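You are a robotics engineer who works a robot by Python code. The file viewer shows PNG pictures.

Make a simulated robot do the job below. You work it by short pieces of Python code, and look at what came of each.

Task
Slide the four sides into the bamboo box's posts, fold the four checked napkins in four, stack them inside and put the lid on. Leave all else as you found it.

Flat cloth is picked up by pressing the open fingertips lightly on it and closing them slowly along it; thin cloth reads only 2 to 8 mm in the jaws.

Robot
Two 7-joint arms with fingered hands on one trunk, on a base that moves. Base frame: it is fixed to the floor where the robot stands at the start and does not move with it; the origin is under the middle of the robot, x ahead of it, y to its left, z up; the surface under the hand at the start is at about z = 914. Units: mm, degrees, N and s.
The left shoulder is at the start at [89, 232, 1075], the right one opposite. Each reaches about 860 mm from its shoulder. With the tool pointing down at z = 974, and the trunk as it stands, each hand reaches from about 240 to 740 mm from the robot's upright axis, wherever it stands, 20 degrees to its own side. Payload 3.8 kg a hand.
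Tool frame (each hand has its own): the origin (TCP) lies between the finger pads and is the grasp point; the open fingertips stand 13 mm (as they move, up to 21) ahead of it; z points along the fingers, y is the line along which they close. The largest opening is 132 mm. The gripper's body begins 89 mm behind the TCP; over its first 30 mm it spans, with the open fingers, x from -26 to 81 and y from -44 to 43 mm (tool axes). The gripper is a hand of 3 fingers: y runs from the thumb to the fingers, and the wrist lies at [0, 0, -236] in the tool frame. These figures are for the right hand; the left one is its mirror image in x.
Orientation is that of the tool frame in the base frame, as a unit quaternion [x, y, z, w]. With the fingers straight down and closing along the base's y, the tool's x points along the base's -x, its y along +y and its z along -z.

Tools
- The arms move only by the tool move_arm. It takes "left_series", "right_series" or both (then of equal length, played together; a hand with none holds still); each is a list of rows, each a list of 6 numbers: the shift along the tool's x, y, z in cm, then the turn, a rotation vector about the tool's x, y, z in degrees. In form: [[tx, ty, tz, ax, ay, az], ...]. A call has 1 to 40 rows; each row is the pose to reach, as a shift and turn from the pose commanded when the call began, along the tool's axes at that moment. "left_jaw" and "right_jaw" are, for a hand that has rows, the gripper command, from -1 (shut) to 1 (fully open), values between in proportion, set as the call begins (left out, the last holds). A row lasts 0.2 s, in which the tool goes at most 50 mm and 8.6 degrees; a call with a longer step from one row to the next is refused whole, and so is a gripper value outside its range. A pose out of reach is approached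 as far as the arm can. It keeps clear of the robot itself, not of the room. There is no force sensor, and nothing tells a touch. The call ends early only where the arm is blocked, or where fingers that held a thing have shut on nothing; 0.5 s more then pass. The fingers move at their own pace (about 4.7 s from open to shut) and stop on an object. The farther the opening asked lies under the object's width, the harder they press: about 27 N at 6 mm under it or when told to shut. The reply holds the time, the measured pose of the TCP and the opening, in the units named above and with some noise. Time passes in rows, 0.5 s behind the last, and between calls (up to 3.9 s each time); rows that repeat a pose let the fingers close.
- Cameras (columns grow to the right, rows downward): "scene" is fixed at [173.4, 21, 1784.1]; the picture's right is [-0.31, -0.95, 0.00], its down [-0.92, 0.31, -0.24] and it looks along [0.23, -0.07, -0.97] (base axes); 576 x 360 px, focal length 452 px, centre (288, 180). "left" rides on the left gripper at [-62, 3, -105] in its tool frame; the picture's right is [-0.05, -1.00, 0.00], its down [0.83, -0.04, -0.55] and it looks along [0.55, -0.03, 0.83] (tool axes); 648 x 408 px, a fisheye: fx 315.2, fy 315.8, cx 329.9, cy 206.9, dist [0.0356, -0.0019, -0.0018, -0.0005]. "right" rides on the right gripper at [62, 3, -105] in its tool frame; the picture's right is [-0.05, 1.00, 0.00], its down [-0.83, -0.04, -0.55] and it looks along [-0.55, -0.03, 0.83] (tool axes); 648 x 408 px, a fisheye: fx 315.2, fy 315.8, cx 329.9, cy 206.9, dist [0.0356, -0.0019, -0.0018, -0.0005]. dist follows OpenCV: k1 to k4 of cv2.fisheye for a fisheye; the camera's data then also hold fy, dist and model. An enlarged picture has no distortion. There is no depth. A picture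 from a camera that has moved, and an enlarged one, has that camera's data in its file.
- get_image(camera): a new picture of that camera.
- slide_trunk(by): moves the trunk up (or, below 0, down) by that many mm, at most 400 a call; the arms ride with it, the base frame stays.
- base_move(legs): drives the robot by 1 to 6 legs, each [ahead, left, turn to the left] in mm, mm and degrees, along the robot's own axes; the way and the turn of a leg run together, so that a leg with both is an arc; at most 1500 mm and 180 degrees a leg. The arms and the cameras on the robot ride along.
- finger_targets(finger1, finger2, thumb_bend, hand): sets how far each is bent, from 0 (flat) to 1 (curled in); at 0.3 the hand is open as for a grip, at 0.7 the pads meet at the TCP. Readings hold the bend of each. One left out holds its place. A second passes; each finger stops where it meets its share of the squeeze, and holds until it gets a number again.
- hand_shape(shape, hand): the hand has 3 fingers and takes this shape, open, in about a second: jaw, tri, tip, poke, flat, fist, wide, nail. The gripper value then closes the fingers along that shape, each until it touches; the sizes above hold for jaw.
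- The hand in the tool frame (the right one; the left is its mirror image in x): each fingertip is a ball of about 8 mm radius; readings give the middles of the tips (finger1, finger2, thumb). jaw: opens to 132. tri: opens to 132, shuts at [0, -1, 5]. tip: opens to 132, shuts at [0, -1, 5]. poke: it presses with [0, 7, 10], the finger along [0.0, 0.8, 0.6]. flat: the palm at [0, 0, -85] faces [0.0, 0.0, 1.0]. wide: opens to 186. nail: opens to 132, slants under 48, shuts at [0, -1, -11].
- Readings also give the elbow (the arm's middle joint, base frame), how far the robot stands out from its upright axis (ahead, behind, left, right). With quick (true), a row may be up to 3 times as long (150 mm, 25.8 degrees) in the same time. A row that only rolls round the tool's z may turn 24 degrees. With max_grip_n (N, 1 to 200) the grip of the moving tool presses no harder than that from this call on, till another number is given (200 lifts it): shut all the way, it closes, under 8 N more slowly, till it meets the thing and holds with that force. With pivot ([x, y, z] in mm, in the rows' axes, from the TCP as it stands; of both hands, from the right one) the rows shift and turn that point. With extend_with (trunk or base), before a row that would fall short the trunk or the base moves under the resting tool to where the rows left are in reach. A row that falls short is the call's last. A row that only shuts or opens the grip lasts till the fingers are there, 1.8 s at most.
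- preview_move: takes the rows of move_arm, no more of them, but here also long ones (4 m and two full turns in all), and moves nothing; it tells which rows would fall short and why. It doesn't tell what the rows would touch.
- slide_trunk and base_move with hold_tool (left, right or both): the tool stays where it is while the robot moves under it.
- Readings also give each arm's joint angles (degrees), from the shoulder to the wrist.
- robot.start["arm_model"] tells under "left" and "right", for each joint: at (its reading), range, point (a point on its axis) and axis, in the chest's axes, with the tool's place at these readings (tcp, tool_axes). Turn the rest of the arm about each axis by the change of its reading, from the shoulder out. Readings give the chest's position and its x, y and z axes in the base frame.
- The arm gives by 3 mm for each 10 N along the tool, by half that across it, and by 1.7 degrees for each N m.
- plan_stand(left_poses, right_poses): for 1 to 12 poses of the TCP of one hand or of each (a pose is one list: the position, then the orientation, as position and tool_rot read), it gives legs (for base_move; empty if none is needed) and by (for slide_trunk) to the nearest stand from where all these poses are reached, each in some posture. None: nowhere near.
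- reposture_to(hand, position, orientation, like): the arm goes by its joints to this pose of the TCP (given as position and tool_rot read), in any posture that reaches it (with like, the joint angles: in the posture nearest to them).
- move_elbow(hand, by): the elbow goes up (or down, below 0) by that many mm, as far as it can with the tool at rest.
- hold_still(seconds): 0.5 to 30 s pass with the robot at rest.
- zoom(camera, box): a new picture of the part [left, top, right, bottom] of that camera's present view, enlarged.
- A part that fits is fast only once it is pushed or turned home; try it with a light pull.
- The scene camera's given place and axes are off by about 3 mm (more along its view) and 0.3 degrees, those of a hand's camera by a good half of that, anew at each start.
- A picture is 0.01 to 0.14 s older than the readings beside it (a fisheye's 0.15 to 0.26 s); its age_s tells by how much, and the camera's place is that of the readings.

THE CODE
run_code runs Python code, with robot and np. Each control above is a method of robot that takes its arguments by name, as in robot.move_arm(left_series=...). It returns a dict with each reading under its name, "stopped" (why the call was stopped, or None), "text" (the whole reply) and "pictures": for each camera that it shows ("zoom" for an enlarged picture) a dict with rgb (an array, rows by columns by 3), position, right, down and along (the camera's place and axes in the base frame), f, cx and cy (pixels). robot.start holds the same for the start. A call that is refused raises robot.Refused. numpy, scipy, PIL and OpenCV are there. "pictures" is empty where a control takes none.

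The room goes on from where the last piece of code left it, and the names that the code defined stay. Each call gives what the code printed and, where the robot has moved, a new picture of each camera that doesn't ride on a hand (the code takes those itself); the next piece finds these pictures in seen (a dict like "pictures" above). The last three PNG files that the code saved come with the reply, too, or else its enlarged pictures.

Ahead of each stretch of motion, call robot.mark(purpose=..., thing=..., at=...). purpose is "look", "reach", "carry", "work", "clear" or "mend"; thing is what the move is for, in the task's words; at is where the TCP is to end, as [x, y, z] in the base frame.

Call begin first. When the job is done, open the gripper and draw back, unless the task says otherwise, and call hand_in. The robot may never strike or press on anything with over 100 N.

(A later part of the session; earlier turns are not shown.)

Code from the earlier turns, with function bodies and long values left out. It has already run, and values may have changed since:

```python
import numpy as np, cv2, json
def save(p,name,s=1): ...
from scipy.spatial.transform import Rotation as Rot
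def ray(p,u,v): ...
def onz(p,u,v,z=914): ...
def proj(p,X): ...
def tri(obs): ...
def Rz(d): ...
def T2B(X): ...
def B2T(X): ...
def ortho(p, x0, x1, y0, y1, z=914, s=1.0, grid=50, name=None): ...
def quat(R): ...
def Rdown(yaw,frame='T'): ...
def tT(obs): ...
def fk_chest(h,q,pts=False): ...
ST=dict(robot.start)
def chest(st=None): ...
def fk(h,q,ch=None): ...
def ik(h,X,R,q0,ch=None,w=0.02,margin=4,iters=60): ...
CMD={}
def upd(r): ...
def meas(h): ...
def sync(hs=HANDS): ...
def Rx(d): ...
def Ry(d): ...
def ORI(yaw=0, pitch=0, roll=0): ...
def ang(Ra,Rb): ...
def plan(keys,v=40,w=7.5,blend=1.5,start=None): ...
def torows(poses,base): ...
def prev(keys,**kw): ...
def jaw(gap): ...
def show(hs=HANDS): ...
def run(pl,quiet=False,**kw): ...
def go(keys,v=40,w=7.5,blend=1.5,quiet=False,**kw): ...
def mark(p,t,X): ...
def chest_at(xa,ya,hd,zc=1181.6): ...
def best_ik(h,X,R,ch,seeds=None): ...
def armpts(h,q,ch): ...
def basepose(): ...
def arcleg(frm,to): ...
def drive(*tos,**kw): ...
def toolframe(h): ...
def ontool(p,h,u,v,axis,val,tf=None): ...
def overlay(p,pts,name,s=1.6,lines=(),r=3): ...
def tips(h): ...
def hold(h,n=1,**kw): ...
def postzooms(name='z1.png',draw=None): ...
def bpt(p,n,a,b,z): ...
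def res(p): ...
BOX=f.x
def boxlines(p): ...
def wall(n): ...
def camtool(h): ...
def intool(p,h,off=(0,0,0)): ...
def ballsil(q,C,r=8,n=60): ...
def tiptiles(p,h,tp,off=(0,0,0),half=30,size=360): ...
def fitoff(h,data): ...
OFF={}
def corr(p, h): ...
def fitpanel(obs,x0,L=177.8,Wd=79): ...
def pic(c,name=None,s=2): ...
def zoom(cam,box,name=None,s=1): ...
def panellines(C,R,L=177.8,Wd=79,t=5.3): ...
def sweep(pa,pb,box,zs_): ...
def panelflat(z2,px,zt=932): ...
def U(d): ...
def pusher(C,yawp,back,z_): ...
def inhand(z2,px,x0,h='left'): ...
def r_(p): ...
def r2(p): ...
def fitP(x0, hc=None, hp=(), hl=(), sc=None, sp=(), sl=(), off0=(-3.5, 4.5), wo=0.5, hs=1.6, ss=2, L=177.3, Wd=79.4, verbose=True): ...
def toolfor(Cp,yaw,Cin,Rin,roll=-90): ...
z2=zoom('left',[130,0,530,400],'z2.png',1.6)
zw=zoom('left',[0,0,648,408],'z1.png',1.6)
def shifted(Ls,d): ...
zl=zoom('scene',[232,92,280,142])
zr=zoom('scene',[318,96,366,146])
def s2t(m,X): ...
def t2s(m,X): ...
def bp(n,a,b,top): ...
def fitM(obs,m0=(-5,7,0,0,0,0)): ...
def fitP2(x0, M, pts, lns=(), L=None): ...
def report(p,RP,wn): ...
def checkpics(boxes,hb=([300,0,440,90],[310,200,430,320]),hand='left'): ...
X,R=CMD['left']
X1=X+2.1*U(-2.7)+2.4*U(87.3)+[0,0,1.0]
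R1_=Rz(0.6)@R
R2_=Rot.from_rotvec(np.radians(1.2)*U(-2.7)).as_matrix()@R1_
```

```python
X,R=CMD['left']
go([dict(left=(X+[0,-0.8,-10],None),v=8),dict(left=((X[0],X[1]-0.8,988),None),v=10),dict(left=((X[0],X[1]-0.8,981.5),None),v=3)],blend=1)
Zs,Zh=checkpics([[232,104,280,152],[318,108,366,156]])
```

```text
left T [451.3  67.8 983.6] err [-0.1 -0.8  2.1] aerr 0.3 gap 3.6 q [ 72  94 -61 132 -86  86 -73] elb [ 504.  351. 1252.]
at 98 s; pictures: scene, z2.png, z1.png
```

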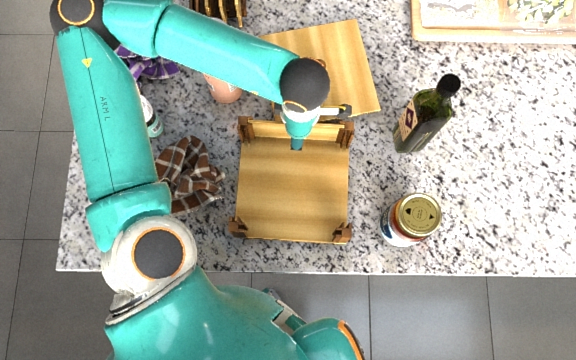

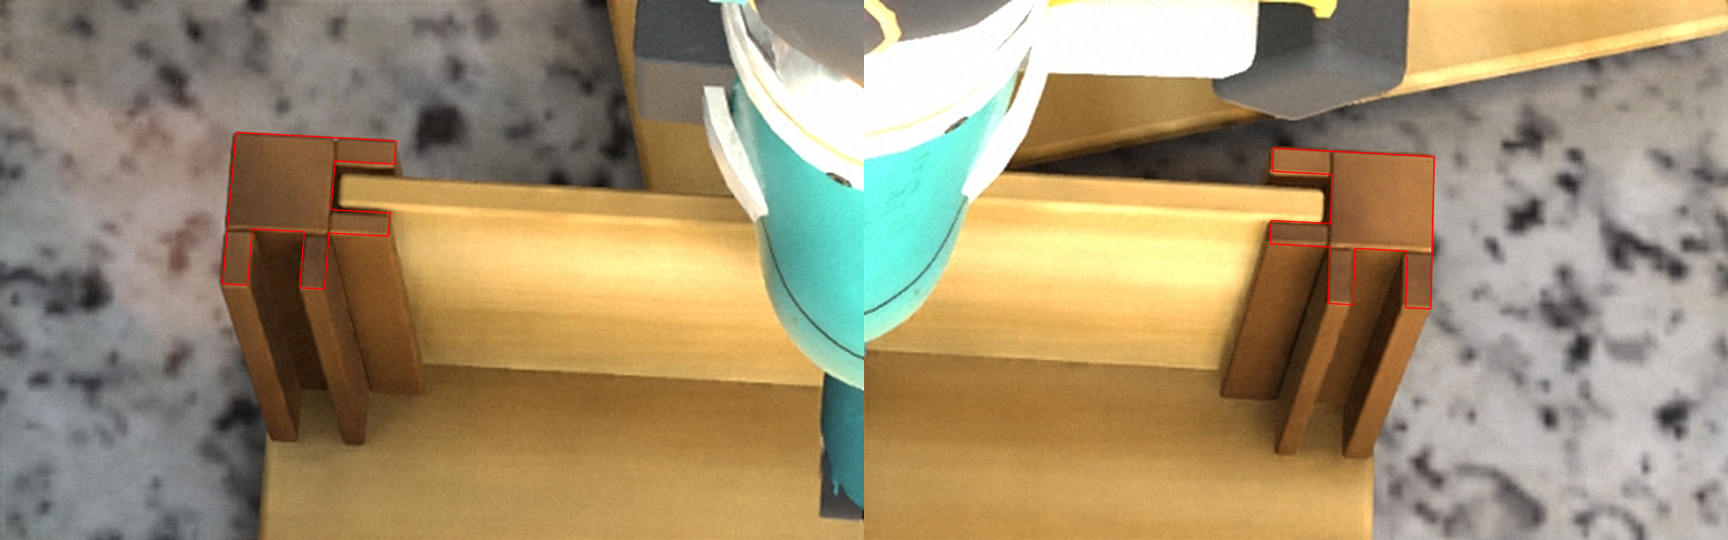

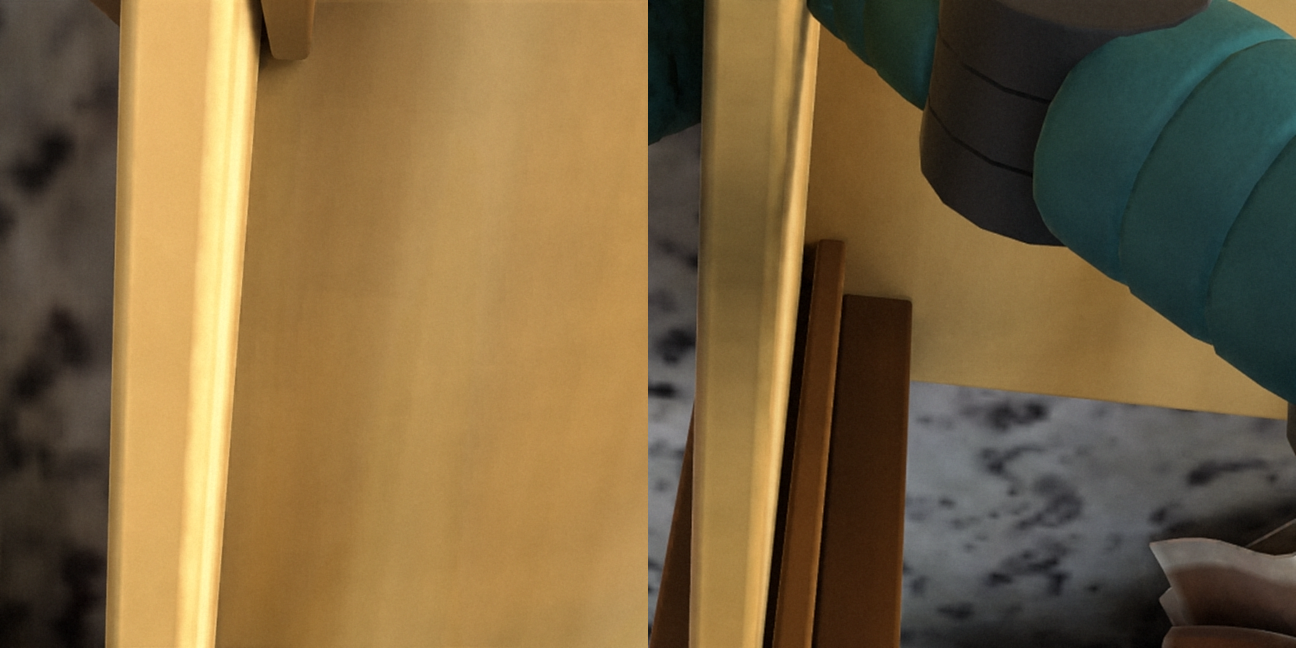

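```python
print('f1 DIP',ontool(intool(z2,'left',OFF['left']),'left',386/1.6,432/1.6,0,-21.5,(np.zeros(3),np.eye(3))),'th DIP',ontool(intool(z2,'left',OFF['left']),'left',642/1.6,510/1.6,0,-10,(np.zeros(3),np.eye(3))),'th PIP',ontool(intool(z2,'left',OFF['left']),'left',825/1.6,607/1.6,0,-11,(np.zeros(3),np.eye(3))))
X,R=CMD['left']
K=[dict(left=(X+[0,0,1.5],None),n=2),dict(left=(X+[0,0,55],None),v=20),dict(left=((600,70,1075),ORI(-55,0))),dict(left=((735,170,1070),ORI(-12,4))),dict(left=((783,254,1045),ORI(4.6,4)),v=30),dict(left=((783,254,1035),None),v=6)]
pl=prev(K,w=8.4)
```

```text
f1 DIP [-21.5  24.9 -13.2] th DIP [-10.  -20.2 -15.7] th PIP [-11.  -41.5 -42.4]
21 rows: every row is in reach
at 98 s; pictures: scene
```

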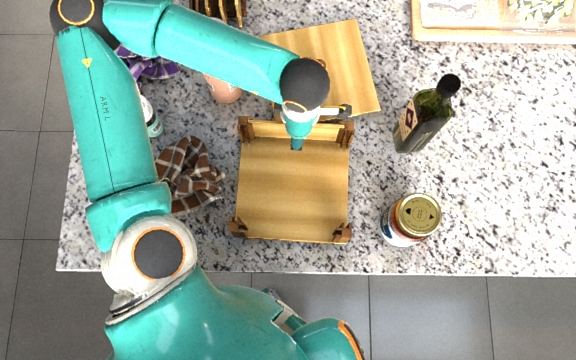

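```python
mark('clear','first side',X+[0,0,55])
pl1={'left':pl['left'][:6]}; pl2={'left':pl['left'][6:]}
mark('reach','second side',(783,254,1035))
run(pl,left_jaw=jaw(13))
print(ST['left_fingertips'])
z2=zoom('left',[230,0,530,330],'z1.png',1.6)
```

```text
left T [ 783.4  253.4 1034.8] err [ 0.4 -0.6 -0.2] aerr 0.4 gap 13.6 q [ 68  98 -66  55 -77  88 -56] elb [ 494.  375. 1257.]
[[-12.0, 13.3, 5.1], [11.9, 13.1, 4.6], [0.0, -14.8, 3.6]]
at 103 s; pictures: scene, z1.png
```

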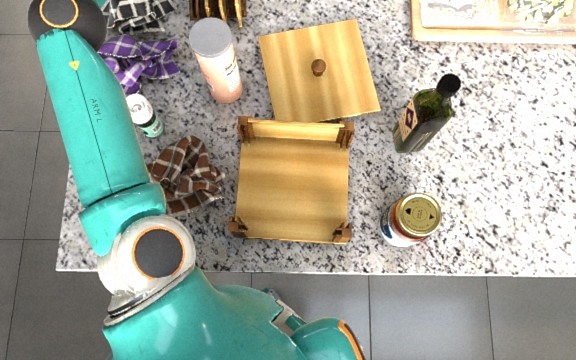

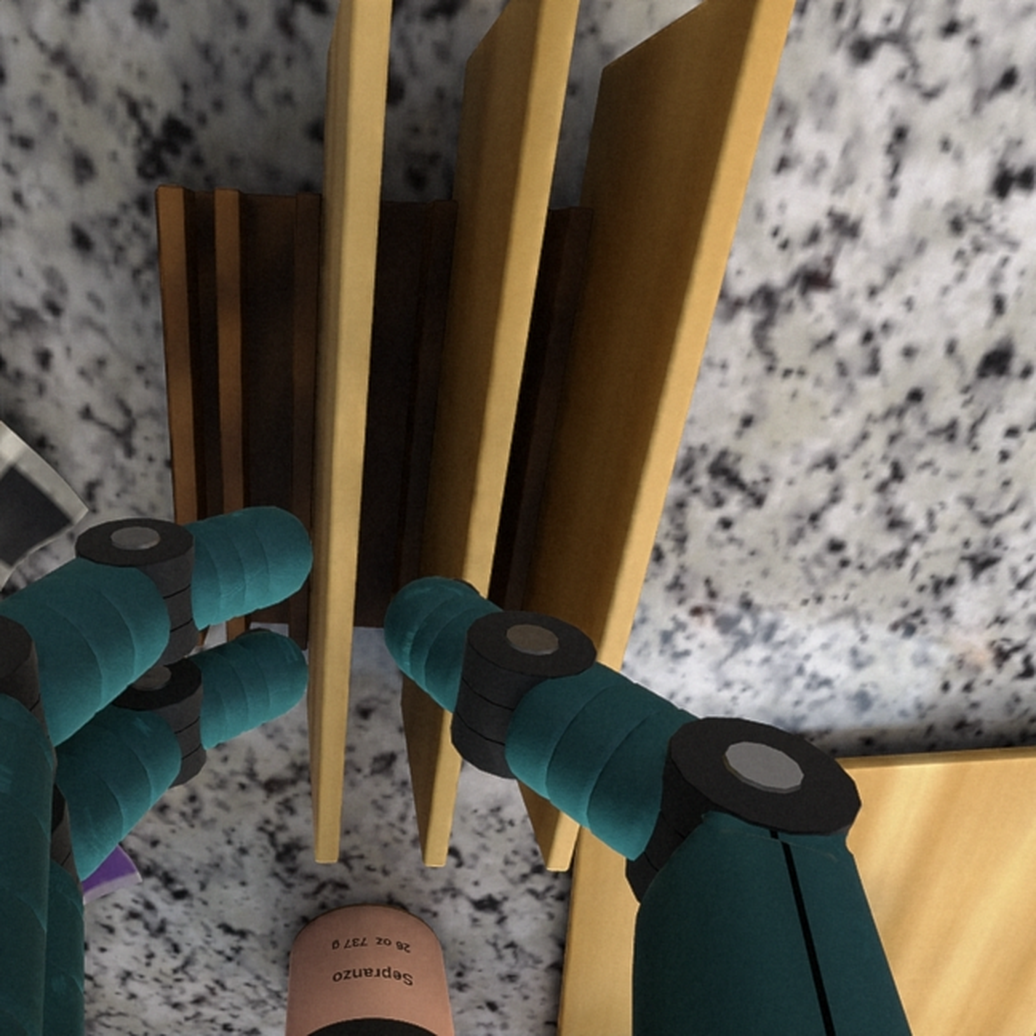

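```python
zt_=zoom('left',[200,0,520,120],'z2.png',1.6); zw=zoom('left',[0,0,648,408],'z1.png',1.6)
```

```text
at 103 s; pictures: z2.png, z1.png
```

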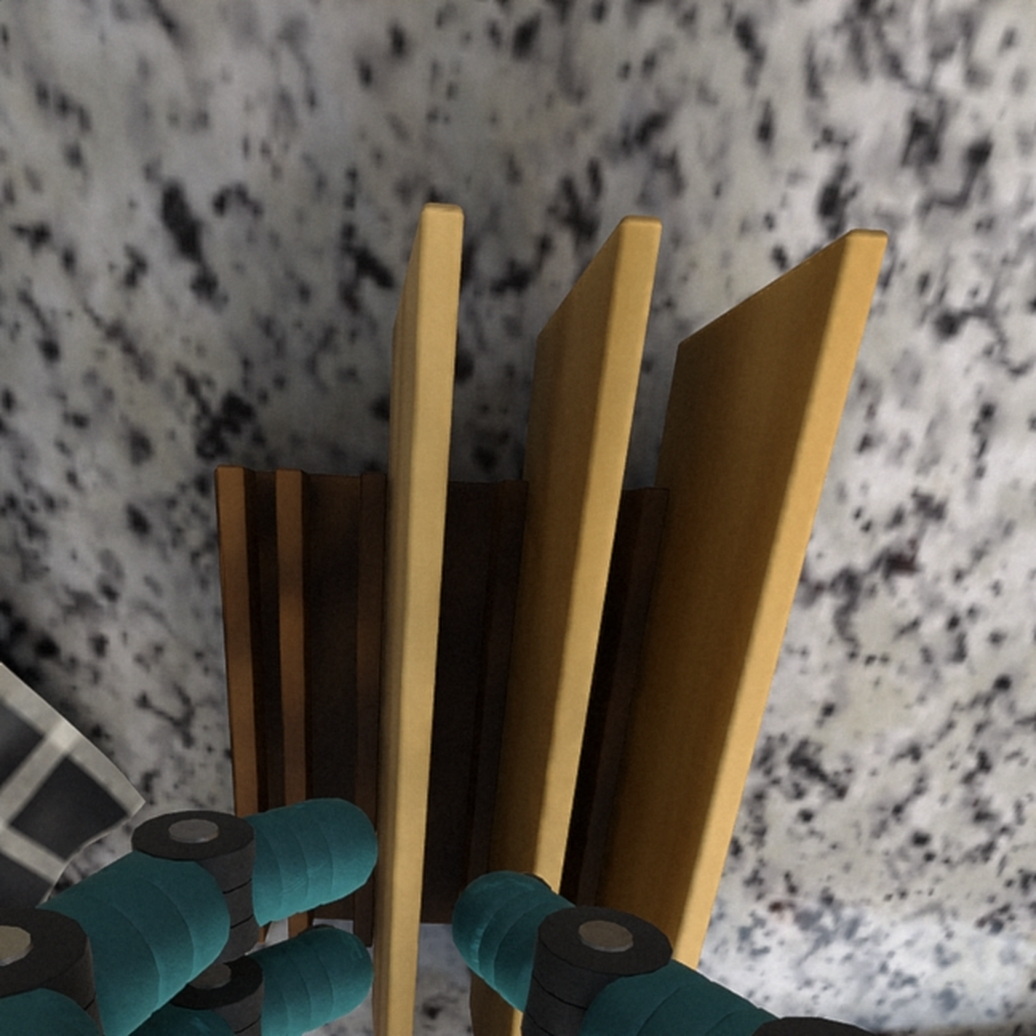

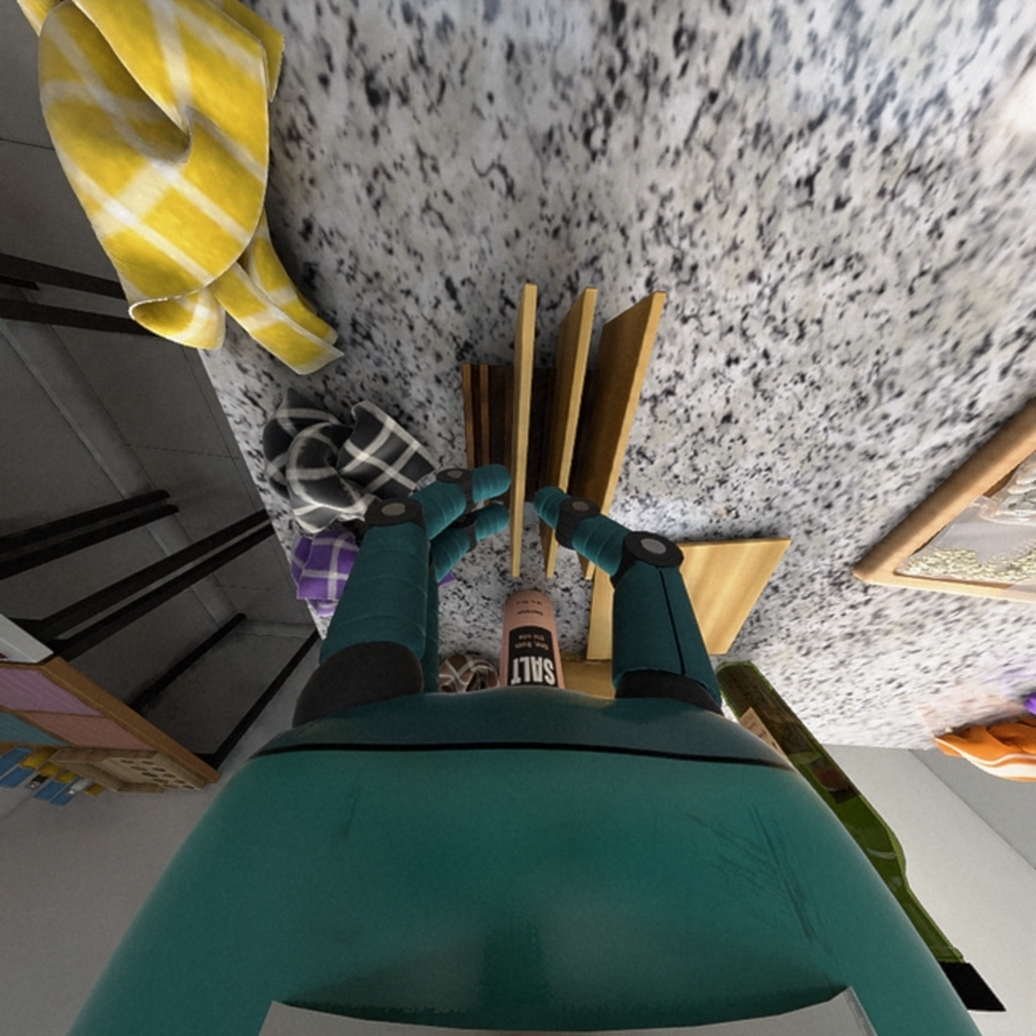

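```python
from scipy.optimize import brentq
def topedge(pa,ua,pb,ub,L=177.2,s=1.6,lo=950,hi=1110):
    f=lambda z_: np.linalg.norm(onz(pa,ua[0]/s,ua[1]/s,z_)-onz(pb,ub[0]/s,ub[1]/s,z_))-L
    z_=brentq(f,lo,min(hi,pa['position'][2]-20)); a=B2T(onz(pa,ua[0]/s,ua[1]/s,z_)); b=B2T(onz(pb,ub[0]/s,ub[1]/s,z_))
    return (a+b)/2,np.degrees(np.arctan2(*(b-a)[1::-1]))
RK=[topedge(z2,a,zt_,b) for a,b in[((326,862),(443,206)),((434,865),(641,219)),((558,870),(867,232))]]
for r in RK: print(r)
```

```text
(array([789.1, 253.6, 999.9]), np.float64(4.697291648711532))
(array([791.4, 225.9, 999.9]), np.float64(4.828495525673547))
(array([ 794. ,  194. , 1000.4]), np.float64(5.018951459574954))
at 103 s; pictures: none, as the robot has not moved
```

```python
Rg=ORI(4.7,4)
K=[dict(left=((788.6,257.4,1018),Rg),v=12),dict(left=((788.6,257.4,1000),Rg),v=8),dict(left=((788.4,260.4,989.6),Rg),v=4)]
pl=prev(K,blend=.7); run(pl)
zz=zoom('left',[230,80,450,300],'z1.png',1.3)
```

```text
8 rows: every row is in reach
left T [788.7 259.7 989. ] err [ 0.3 -0.7 -0.6] aerr 0.5 gap 13.6 q [ 62  97 -67  55 -74  81 -57] elb [ 497.  374. 1243.]
at 105 s; pictures: scene, z1.png
```

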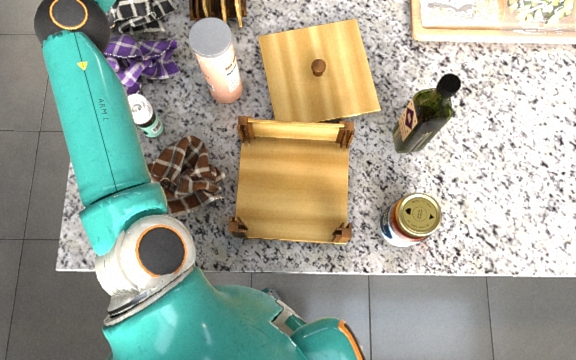

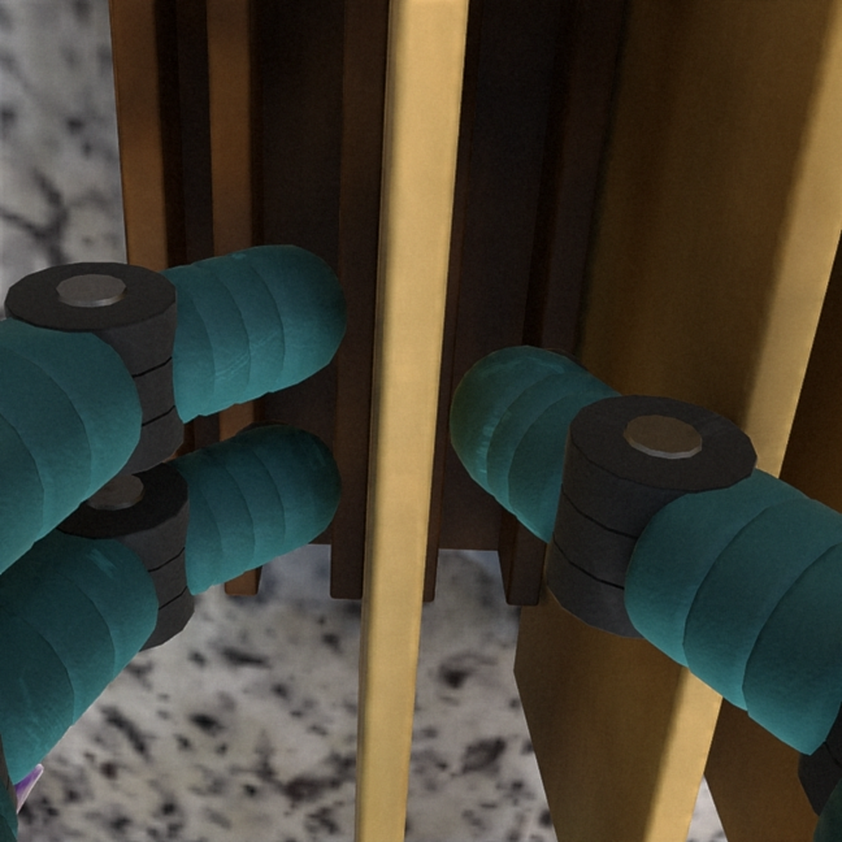

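```python
X,R=CMD['left']
go([dict(left=(X+[0,0,-3],None),n=1)],blend=.01)
hold('left',1,left_jaw=-1,max_grip_n=12); print(ST['left_fingertips'])
mark('carry','second side',(783,260,1030))
X,R=CMD['left']
go([dict(left=(X+[0,0,28],None),v=9),dict(left=(X+[-4,0,42],None),v=9)],blend=2); print(ST['left_fingertips'])
zt_=zoom('left',[200,0,520,120],'z2.png',1.6); z2=zoom('left',[130,0,530,400],'z1.png',1.6)
```

```text
left T [788.8 260.  987.4] err [ 0.4 -0.4  0.8] aerr 0.6 gap 13.2 q [ 61  97 -67  55 -74  81 -57] elb [ 498.  375. 1243.]
left T [788.4 259.4 985.8] err [-0.  -1.  -0.8] aerr 0.1 gap 3.2 q [ 61  97 -67  55 -74  81 -57] elb [ 498.  374. 1242.]
[[-12.4, 9.6, 5.3], [12.0, 9.0, 5.1], [0.8, -8.9, 4.1]]
left T [ 784.4  259.9 1028.4] err [ 0.  -0.5 -0.2] aerr 0.2 gap 2.8 q [ 66  99 -65  55 -77  87 -56] elb [ 494.  377. 1255.]
[[-12.4, 9.6, 5.3], [12.0, 9.0, 5.1], [0.8, -8.9, 4.1]]
at 109 s; pictures: scene, z2.png, z1.png
```

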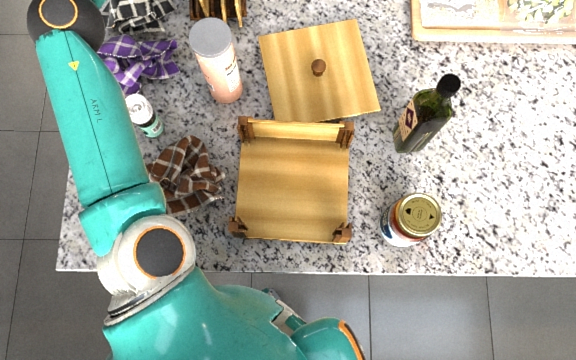

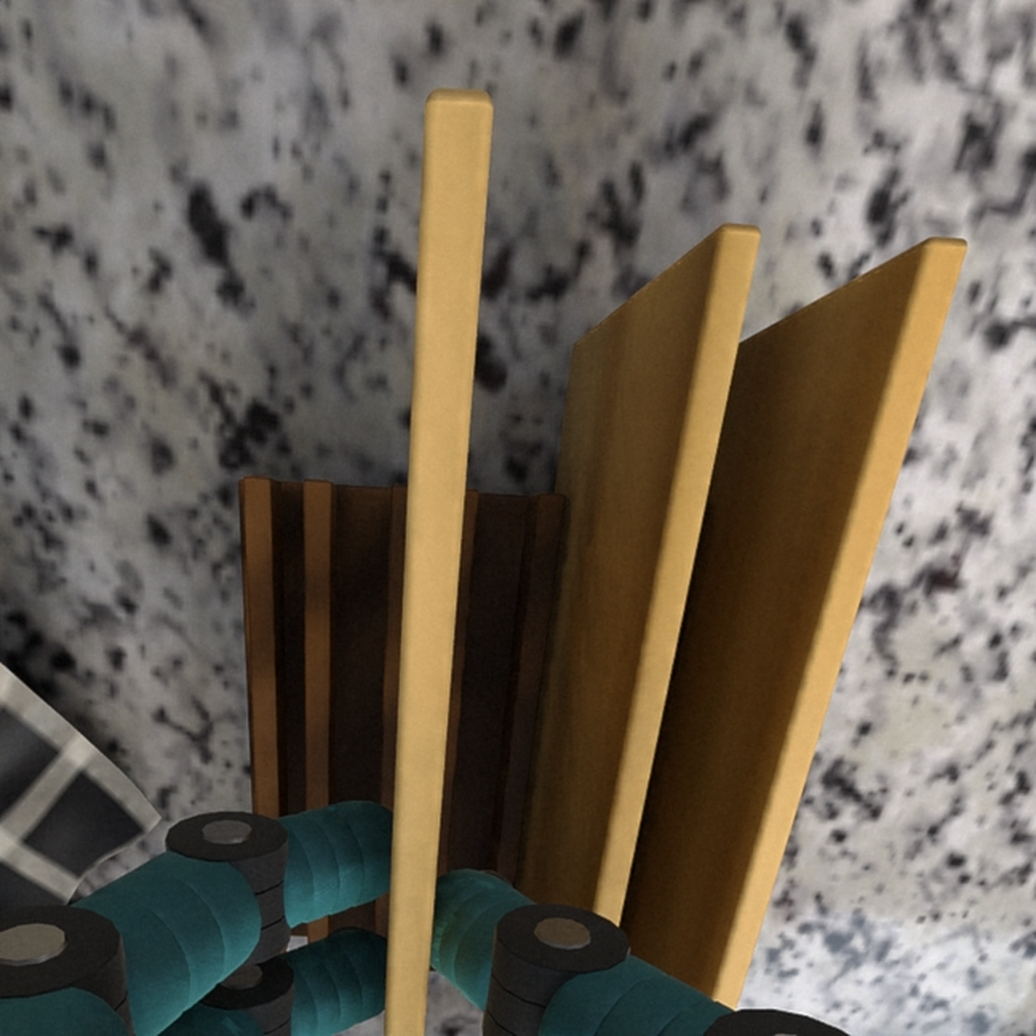

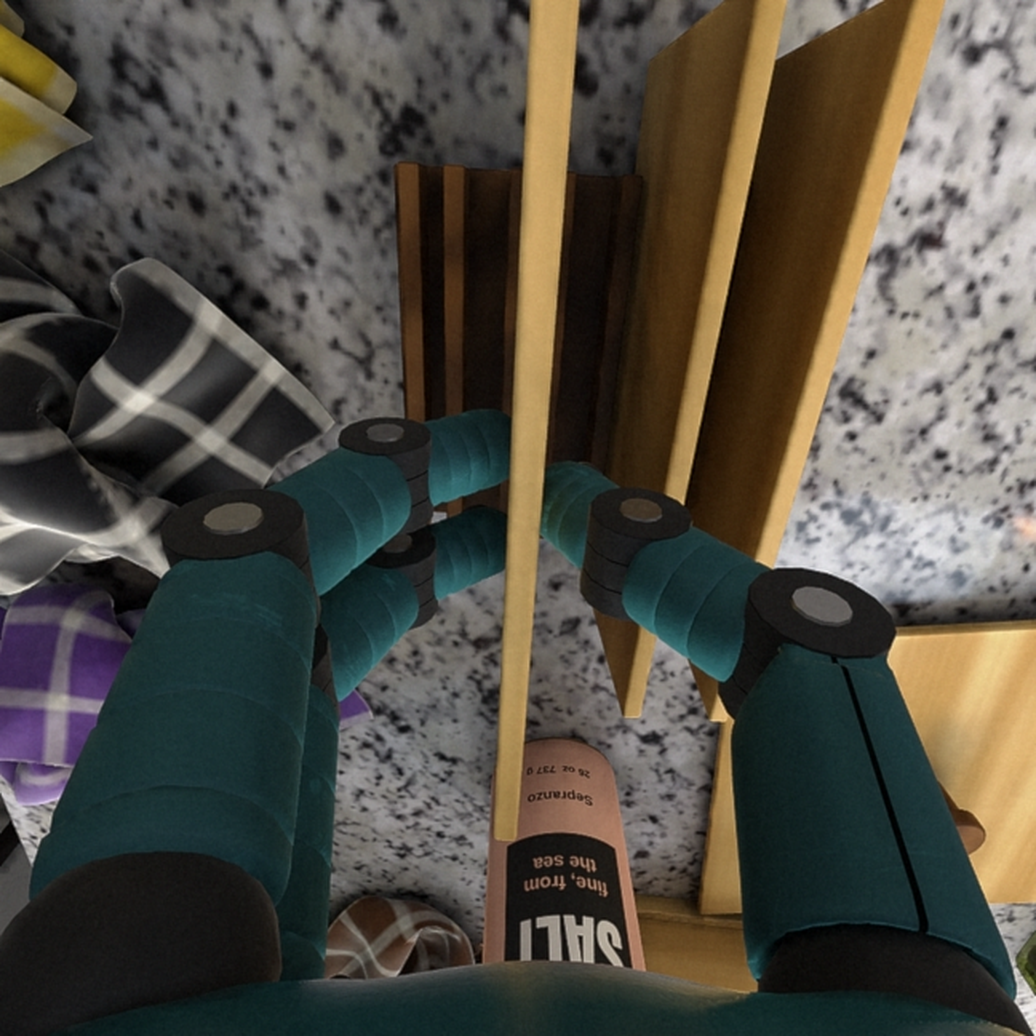

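```python
def seat(pa,ua,pb,ub,roll=2.5,h='left'):
    C,yw=topedge(pa,ua,pb,ub,lo=960); X,R=meas(h)
    # panel frame: x along, y down, z = x cross y
    Rp=Rot.from_euler('ZYX',[yw,0,-90],degrees=True).as_matrix()
    cam=B2T(pa['position']); u=Rp[:,0]; dn=C-cam; dn-=u*(dn@u); dn/=np.linalg.norm(dn)
    Rp=np.stack([u,dn,np.cross(u,dn)],1); Cin=R.T@(C+39.3*dn-X); print('top',C-X,'yaw',yw,'lean',np.degrees(np.arcsin(dn@U(yw+90))),'Cin',Cin)
    return Cin,R.T@Rp
Cin,Rin=seat(z2,(506,839),zt_,(459,97))
OFFT=np.array([-6,7,0]); ZT=1006
W=wall('R'); Ch=W+OFFT+[0,0,ZT+10+39.3]; T1=toolfor(Ch,-2.7,Cin,Rin); print(T1[0])
X,R=CMD['left']; zc=T1[0][2]+6
K=[dict(left=((765,255,zc),None)),dict(left=((700,115,zc),None)),dict(left=((560,20,zc),T1[1])),dict(left=(T1[0]+[15,3,5],T1[1])),dict(left=T1,v=8)]
pl=prev(K,v=26,blend=3)
```

```text
top [ 0.1  0.4 14.7] yaw 4.954158335376774 lean -2.3655136589200403 Cin [ 1.6 -1.3 24.5]
[ 347.9  -22.5 1079.9]
28 rows: every row is in reach
at 109 s; pictures: scene
```

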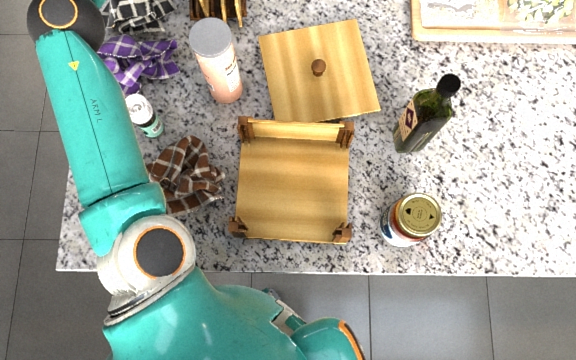

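```python
mark('carry','second side',T1[0])
run(pl); print(ST['left_fingertips'])
Zs,Zh=checkpics([[322,100,386,152],[320,205,384,255]],hb=([200,0,520,120],[130,0,530,400]))
```

```text
left T [ 347.7  -22.7 1080.4] err [-0.2 -0.2  0.5] aerr 0.4 gap 2.8 q [ 93  70 -58 124 -73 102  39] elb [ 508.  205. 1264.]
[[-12.4, 9.6, 5.3], [12.0, 9.0, 5.1], [0.8, -8.9, 4.1]]
at 115 s; pictures: scene, z2.png, z1.png
```

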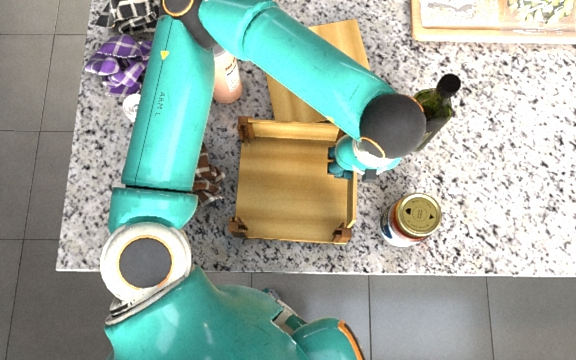

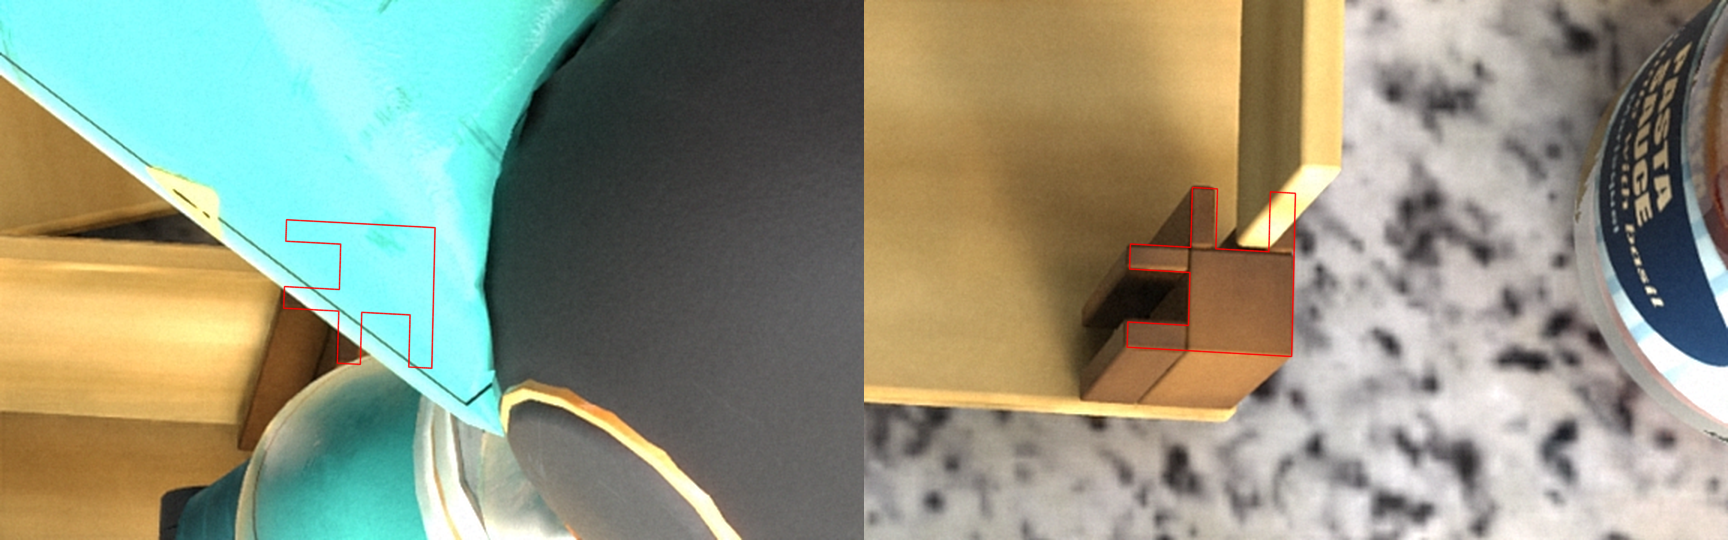

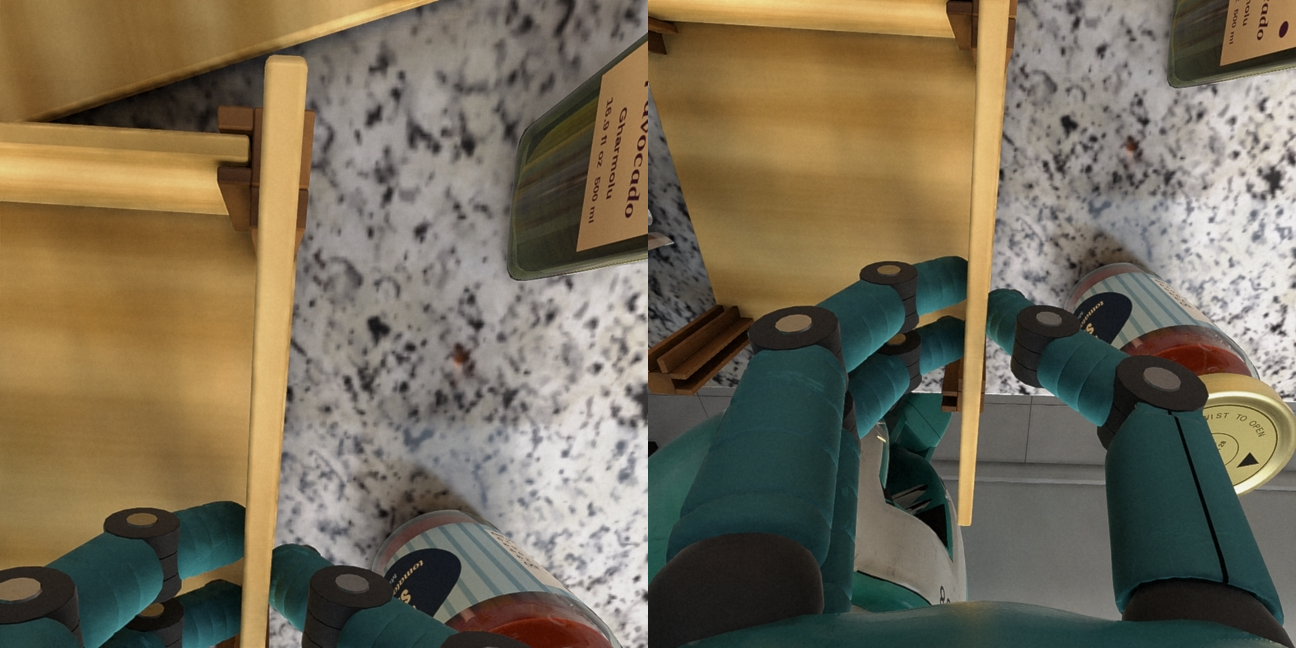

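```python
def endrep(z,wn,bot,top,hgt,s=1.5):
    W=wall(wn); ya=BOX[2]+(90 if wn in'FN' else 0); u=U(ya); n=U(ya+90)
    for nm,px,zz in(('bot',bot,BOX[7]+hgt),('top',top,BOX[7]+hgt+78.7)):
        X=B2T(onz(z,px[0]/s,px[1]/s,zz)); print(nm,'along %.1f across %.1f'%((X-W)@u,(X-W)@n))
endrep(Zs[1],'R',(1253-864,246.5),(1320.5-864,167),10)
Cin2,Rin2=seat(Zh[1],((964.5-648)*1.6,524*1.6),Zh[0],(287*1.6,60*1.6))
```

```text
bot along -90.9 across -0.5
top along -90.2 across 0.0
top [ 0.  -0.2 15. ] yaw -2.633793023496724 lean -0.1069173311225618 Cin [ 1.5 -1.2 24.2]
at 115 s; pictures: none, as the robot has not moved
```

```python
X,R=CMD['left']
mark('work','second side',X+[2,0,-90])
X1=X+1.9*U(-2.7)+0.3*U(87.3)
go([dict(left=(X1+[0,0,-5],None),v=3),dict(left=(X1+[0,0,-19],None),v=3)],blend=1)
Zs,Zh=checkpics([[322,100,386,152],[320,205,384,255]],hb=([200,0,520,120],[130,0,530,400]))
```

```text
left T [ 350.   -22.8 1061.4] err [ 0.3 -0.6  0.5] aerr 0.4 gap 2.8 q [ 90  70 -59 125 -76 101  38] elb [ 511.  207. 1255.]
at 116 s; pictures: scene, z2.png, z1.png
```

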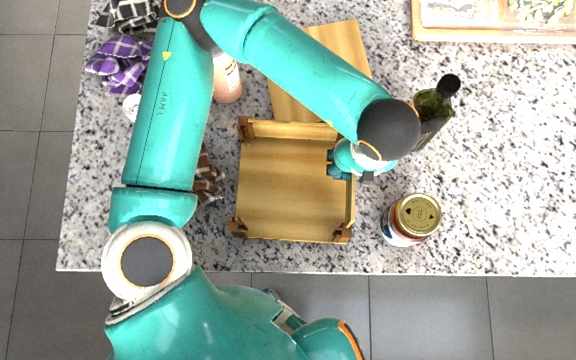

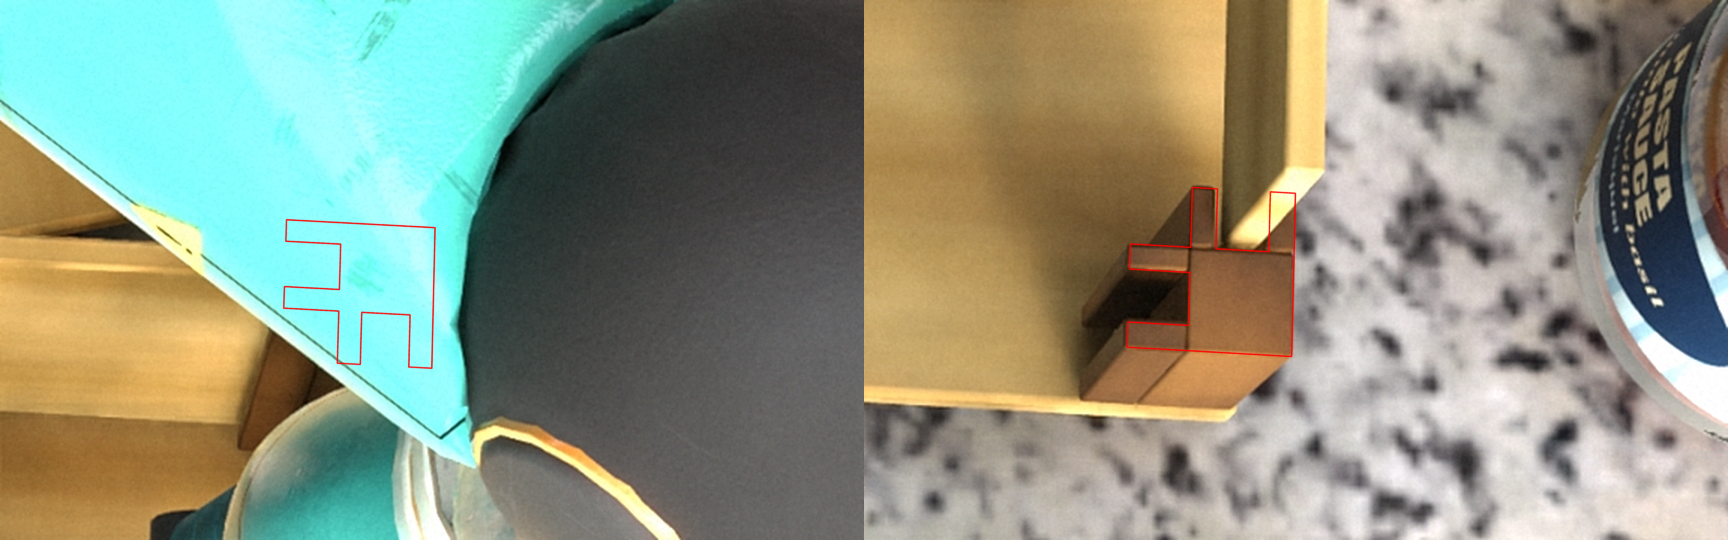

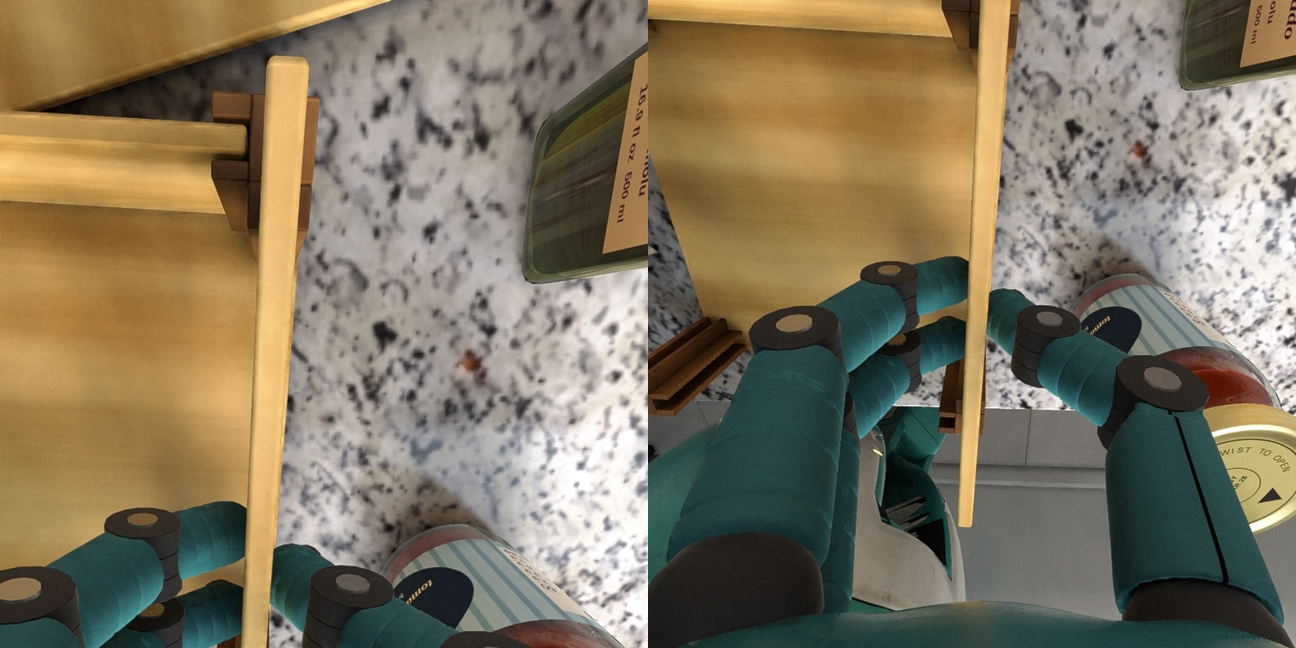

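```python
X,R=CMD['left']
go([dict(left=((X[0],X[1],996),None),v=11),dict(left=((X[0],X[1],989),None),v=3)],blend=1)
Zs,Zh=checkpics([[322,100,386,152],[320,205,384,255]],hb=([200,0,520,120],[130,0,530,400]))
```

```text
left T [349.3 -22.3 990.6] err [-0.4 -0.1  1.6] aerr 0.4 gap 3.0 q [ 83  68 -64 128 -86  94  40] elb [ 514.  208. 1222.]
at 119 s; pictures: scene, z2.png, z1.png
```

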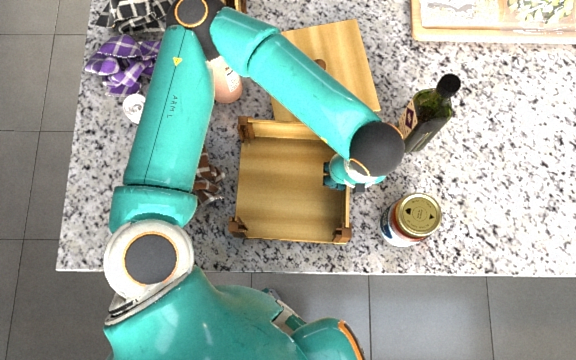

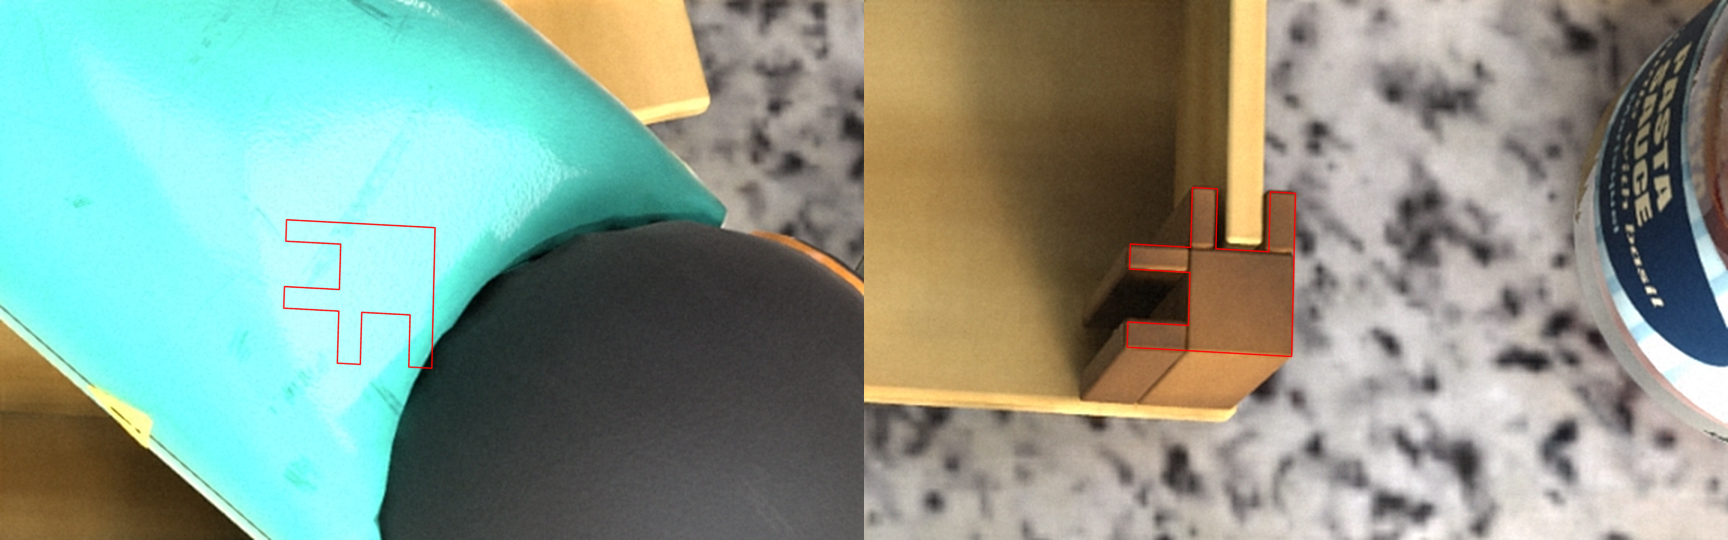

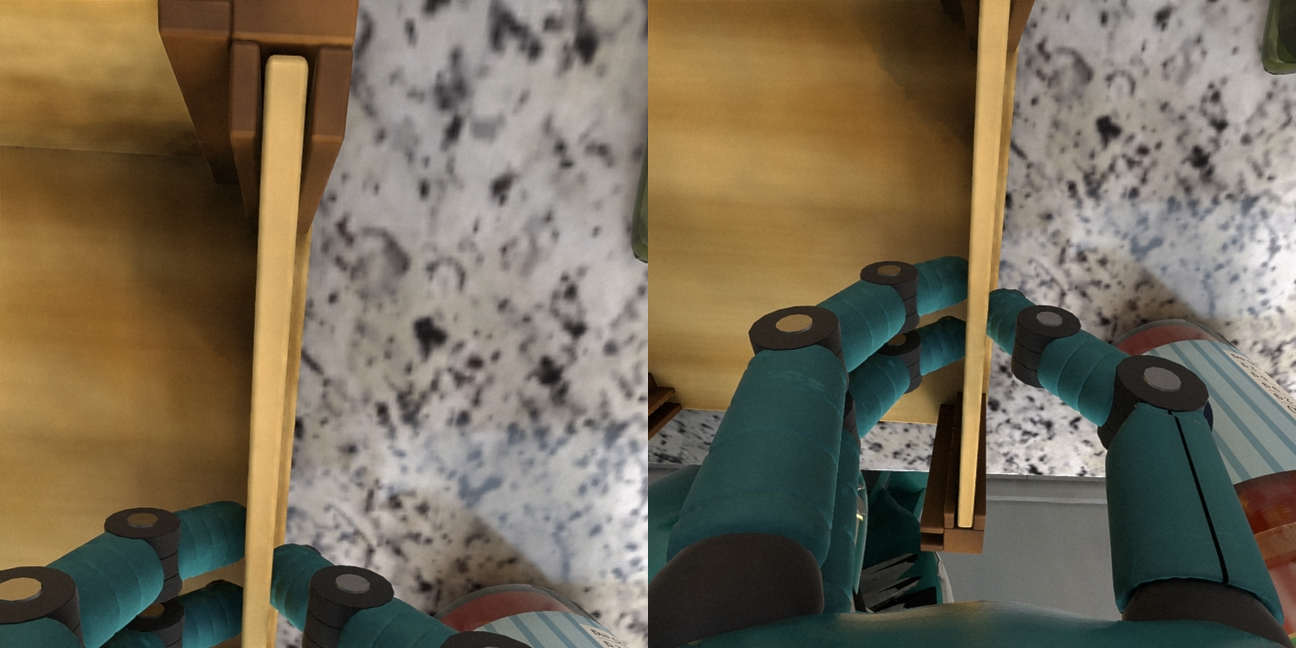

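```python
X,R=CMD['left']
mark('clear','second side',X+[30,20,80])
go([dict(left=(X+[0,0,1.5],None),n=2),dict(left=(X+[0,0,45],None),v=22),dict(left=(X+[90,-30+20,85],None))],left_jaw=jaw(13))
mark('reach','third side',(787,226,1035))
drive((-12,300,-55))
K=[dict(left=((590,75,1078),ORI(0,10))),dict(left=((720,135,1070),ORI(3,13))),dict(left=((787,226,1045),ORI(4.8,13)),v=30),dict(left=((787,226,1035),None),v=6)]
pl=prev(K)
```

```text
left T [ 440.1  -32.1 1073.8] err [ 0.3  0.1 -0.2] aerr 0.4 gap 12.4 q [ 88  75 -59 112 -79 102  20] elb [ 514.  240. 1255.]
stopped None base [ -8.4 303.2 -55.4] chest [84.9, 310.9, 1182.4] out [460.0, 280.0, 550.0, 610.0]
left T [ 442.7  125.8 1075.3] err [0. 0. 0.] aerr 0.0 gap 12.4 q [ 88  75 -59 112 -79 102  20] elb [ 516.  394. 1256.]
right T [-223.7 -145.8 1254.5] err [0. 0. 0.] aerr 0.0 gap 132.0 q [ 109  123  -54  122  117 -110  -41] elb [-470.   20. 1300.]
15 rows: every row is in reach
at 123 s; pictures: scene
```

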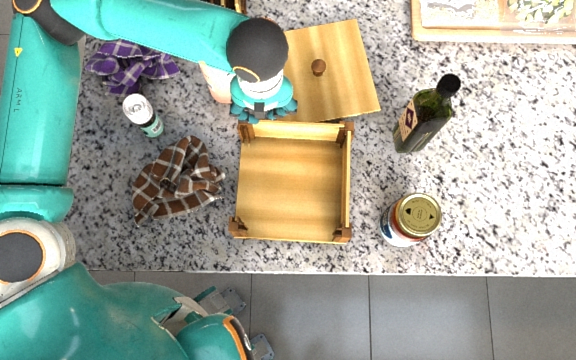

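```python
run(pl); print(ST['left_fingertips'])
zt_=zoom('left',[200,0,520,120],'z2.png',1.6); z2=zoom('left',[130,0,530,400],'z1.png',1.6)
```

```text
left T [ 787.3  221.8 1034.5] err [ 0.3 -4.2 -0.5] aerr 0.4 gap 12.4 q [ 79  79 -63  55 -96  89 -36] elb [ 520.  423. 1232.]
[[-12.0, 13.7, 4.8], [12.0, 14.1, 5.6], [0.7, -14.9, 4.1]]
at 126 s; pictures: scene, z2.png, z1.png
```

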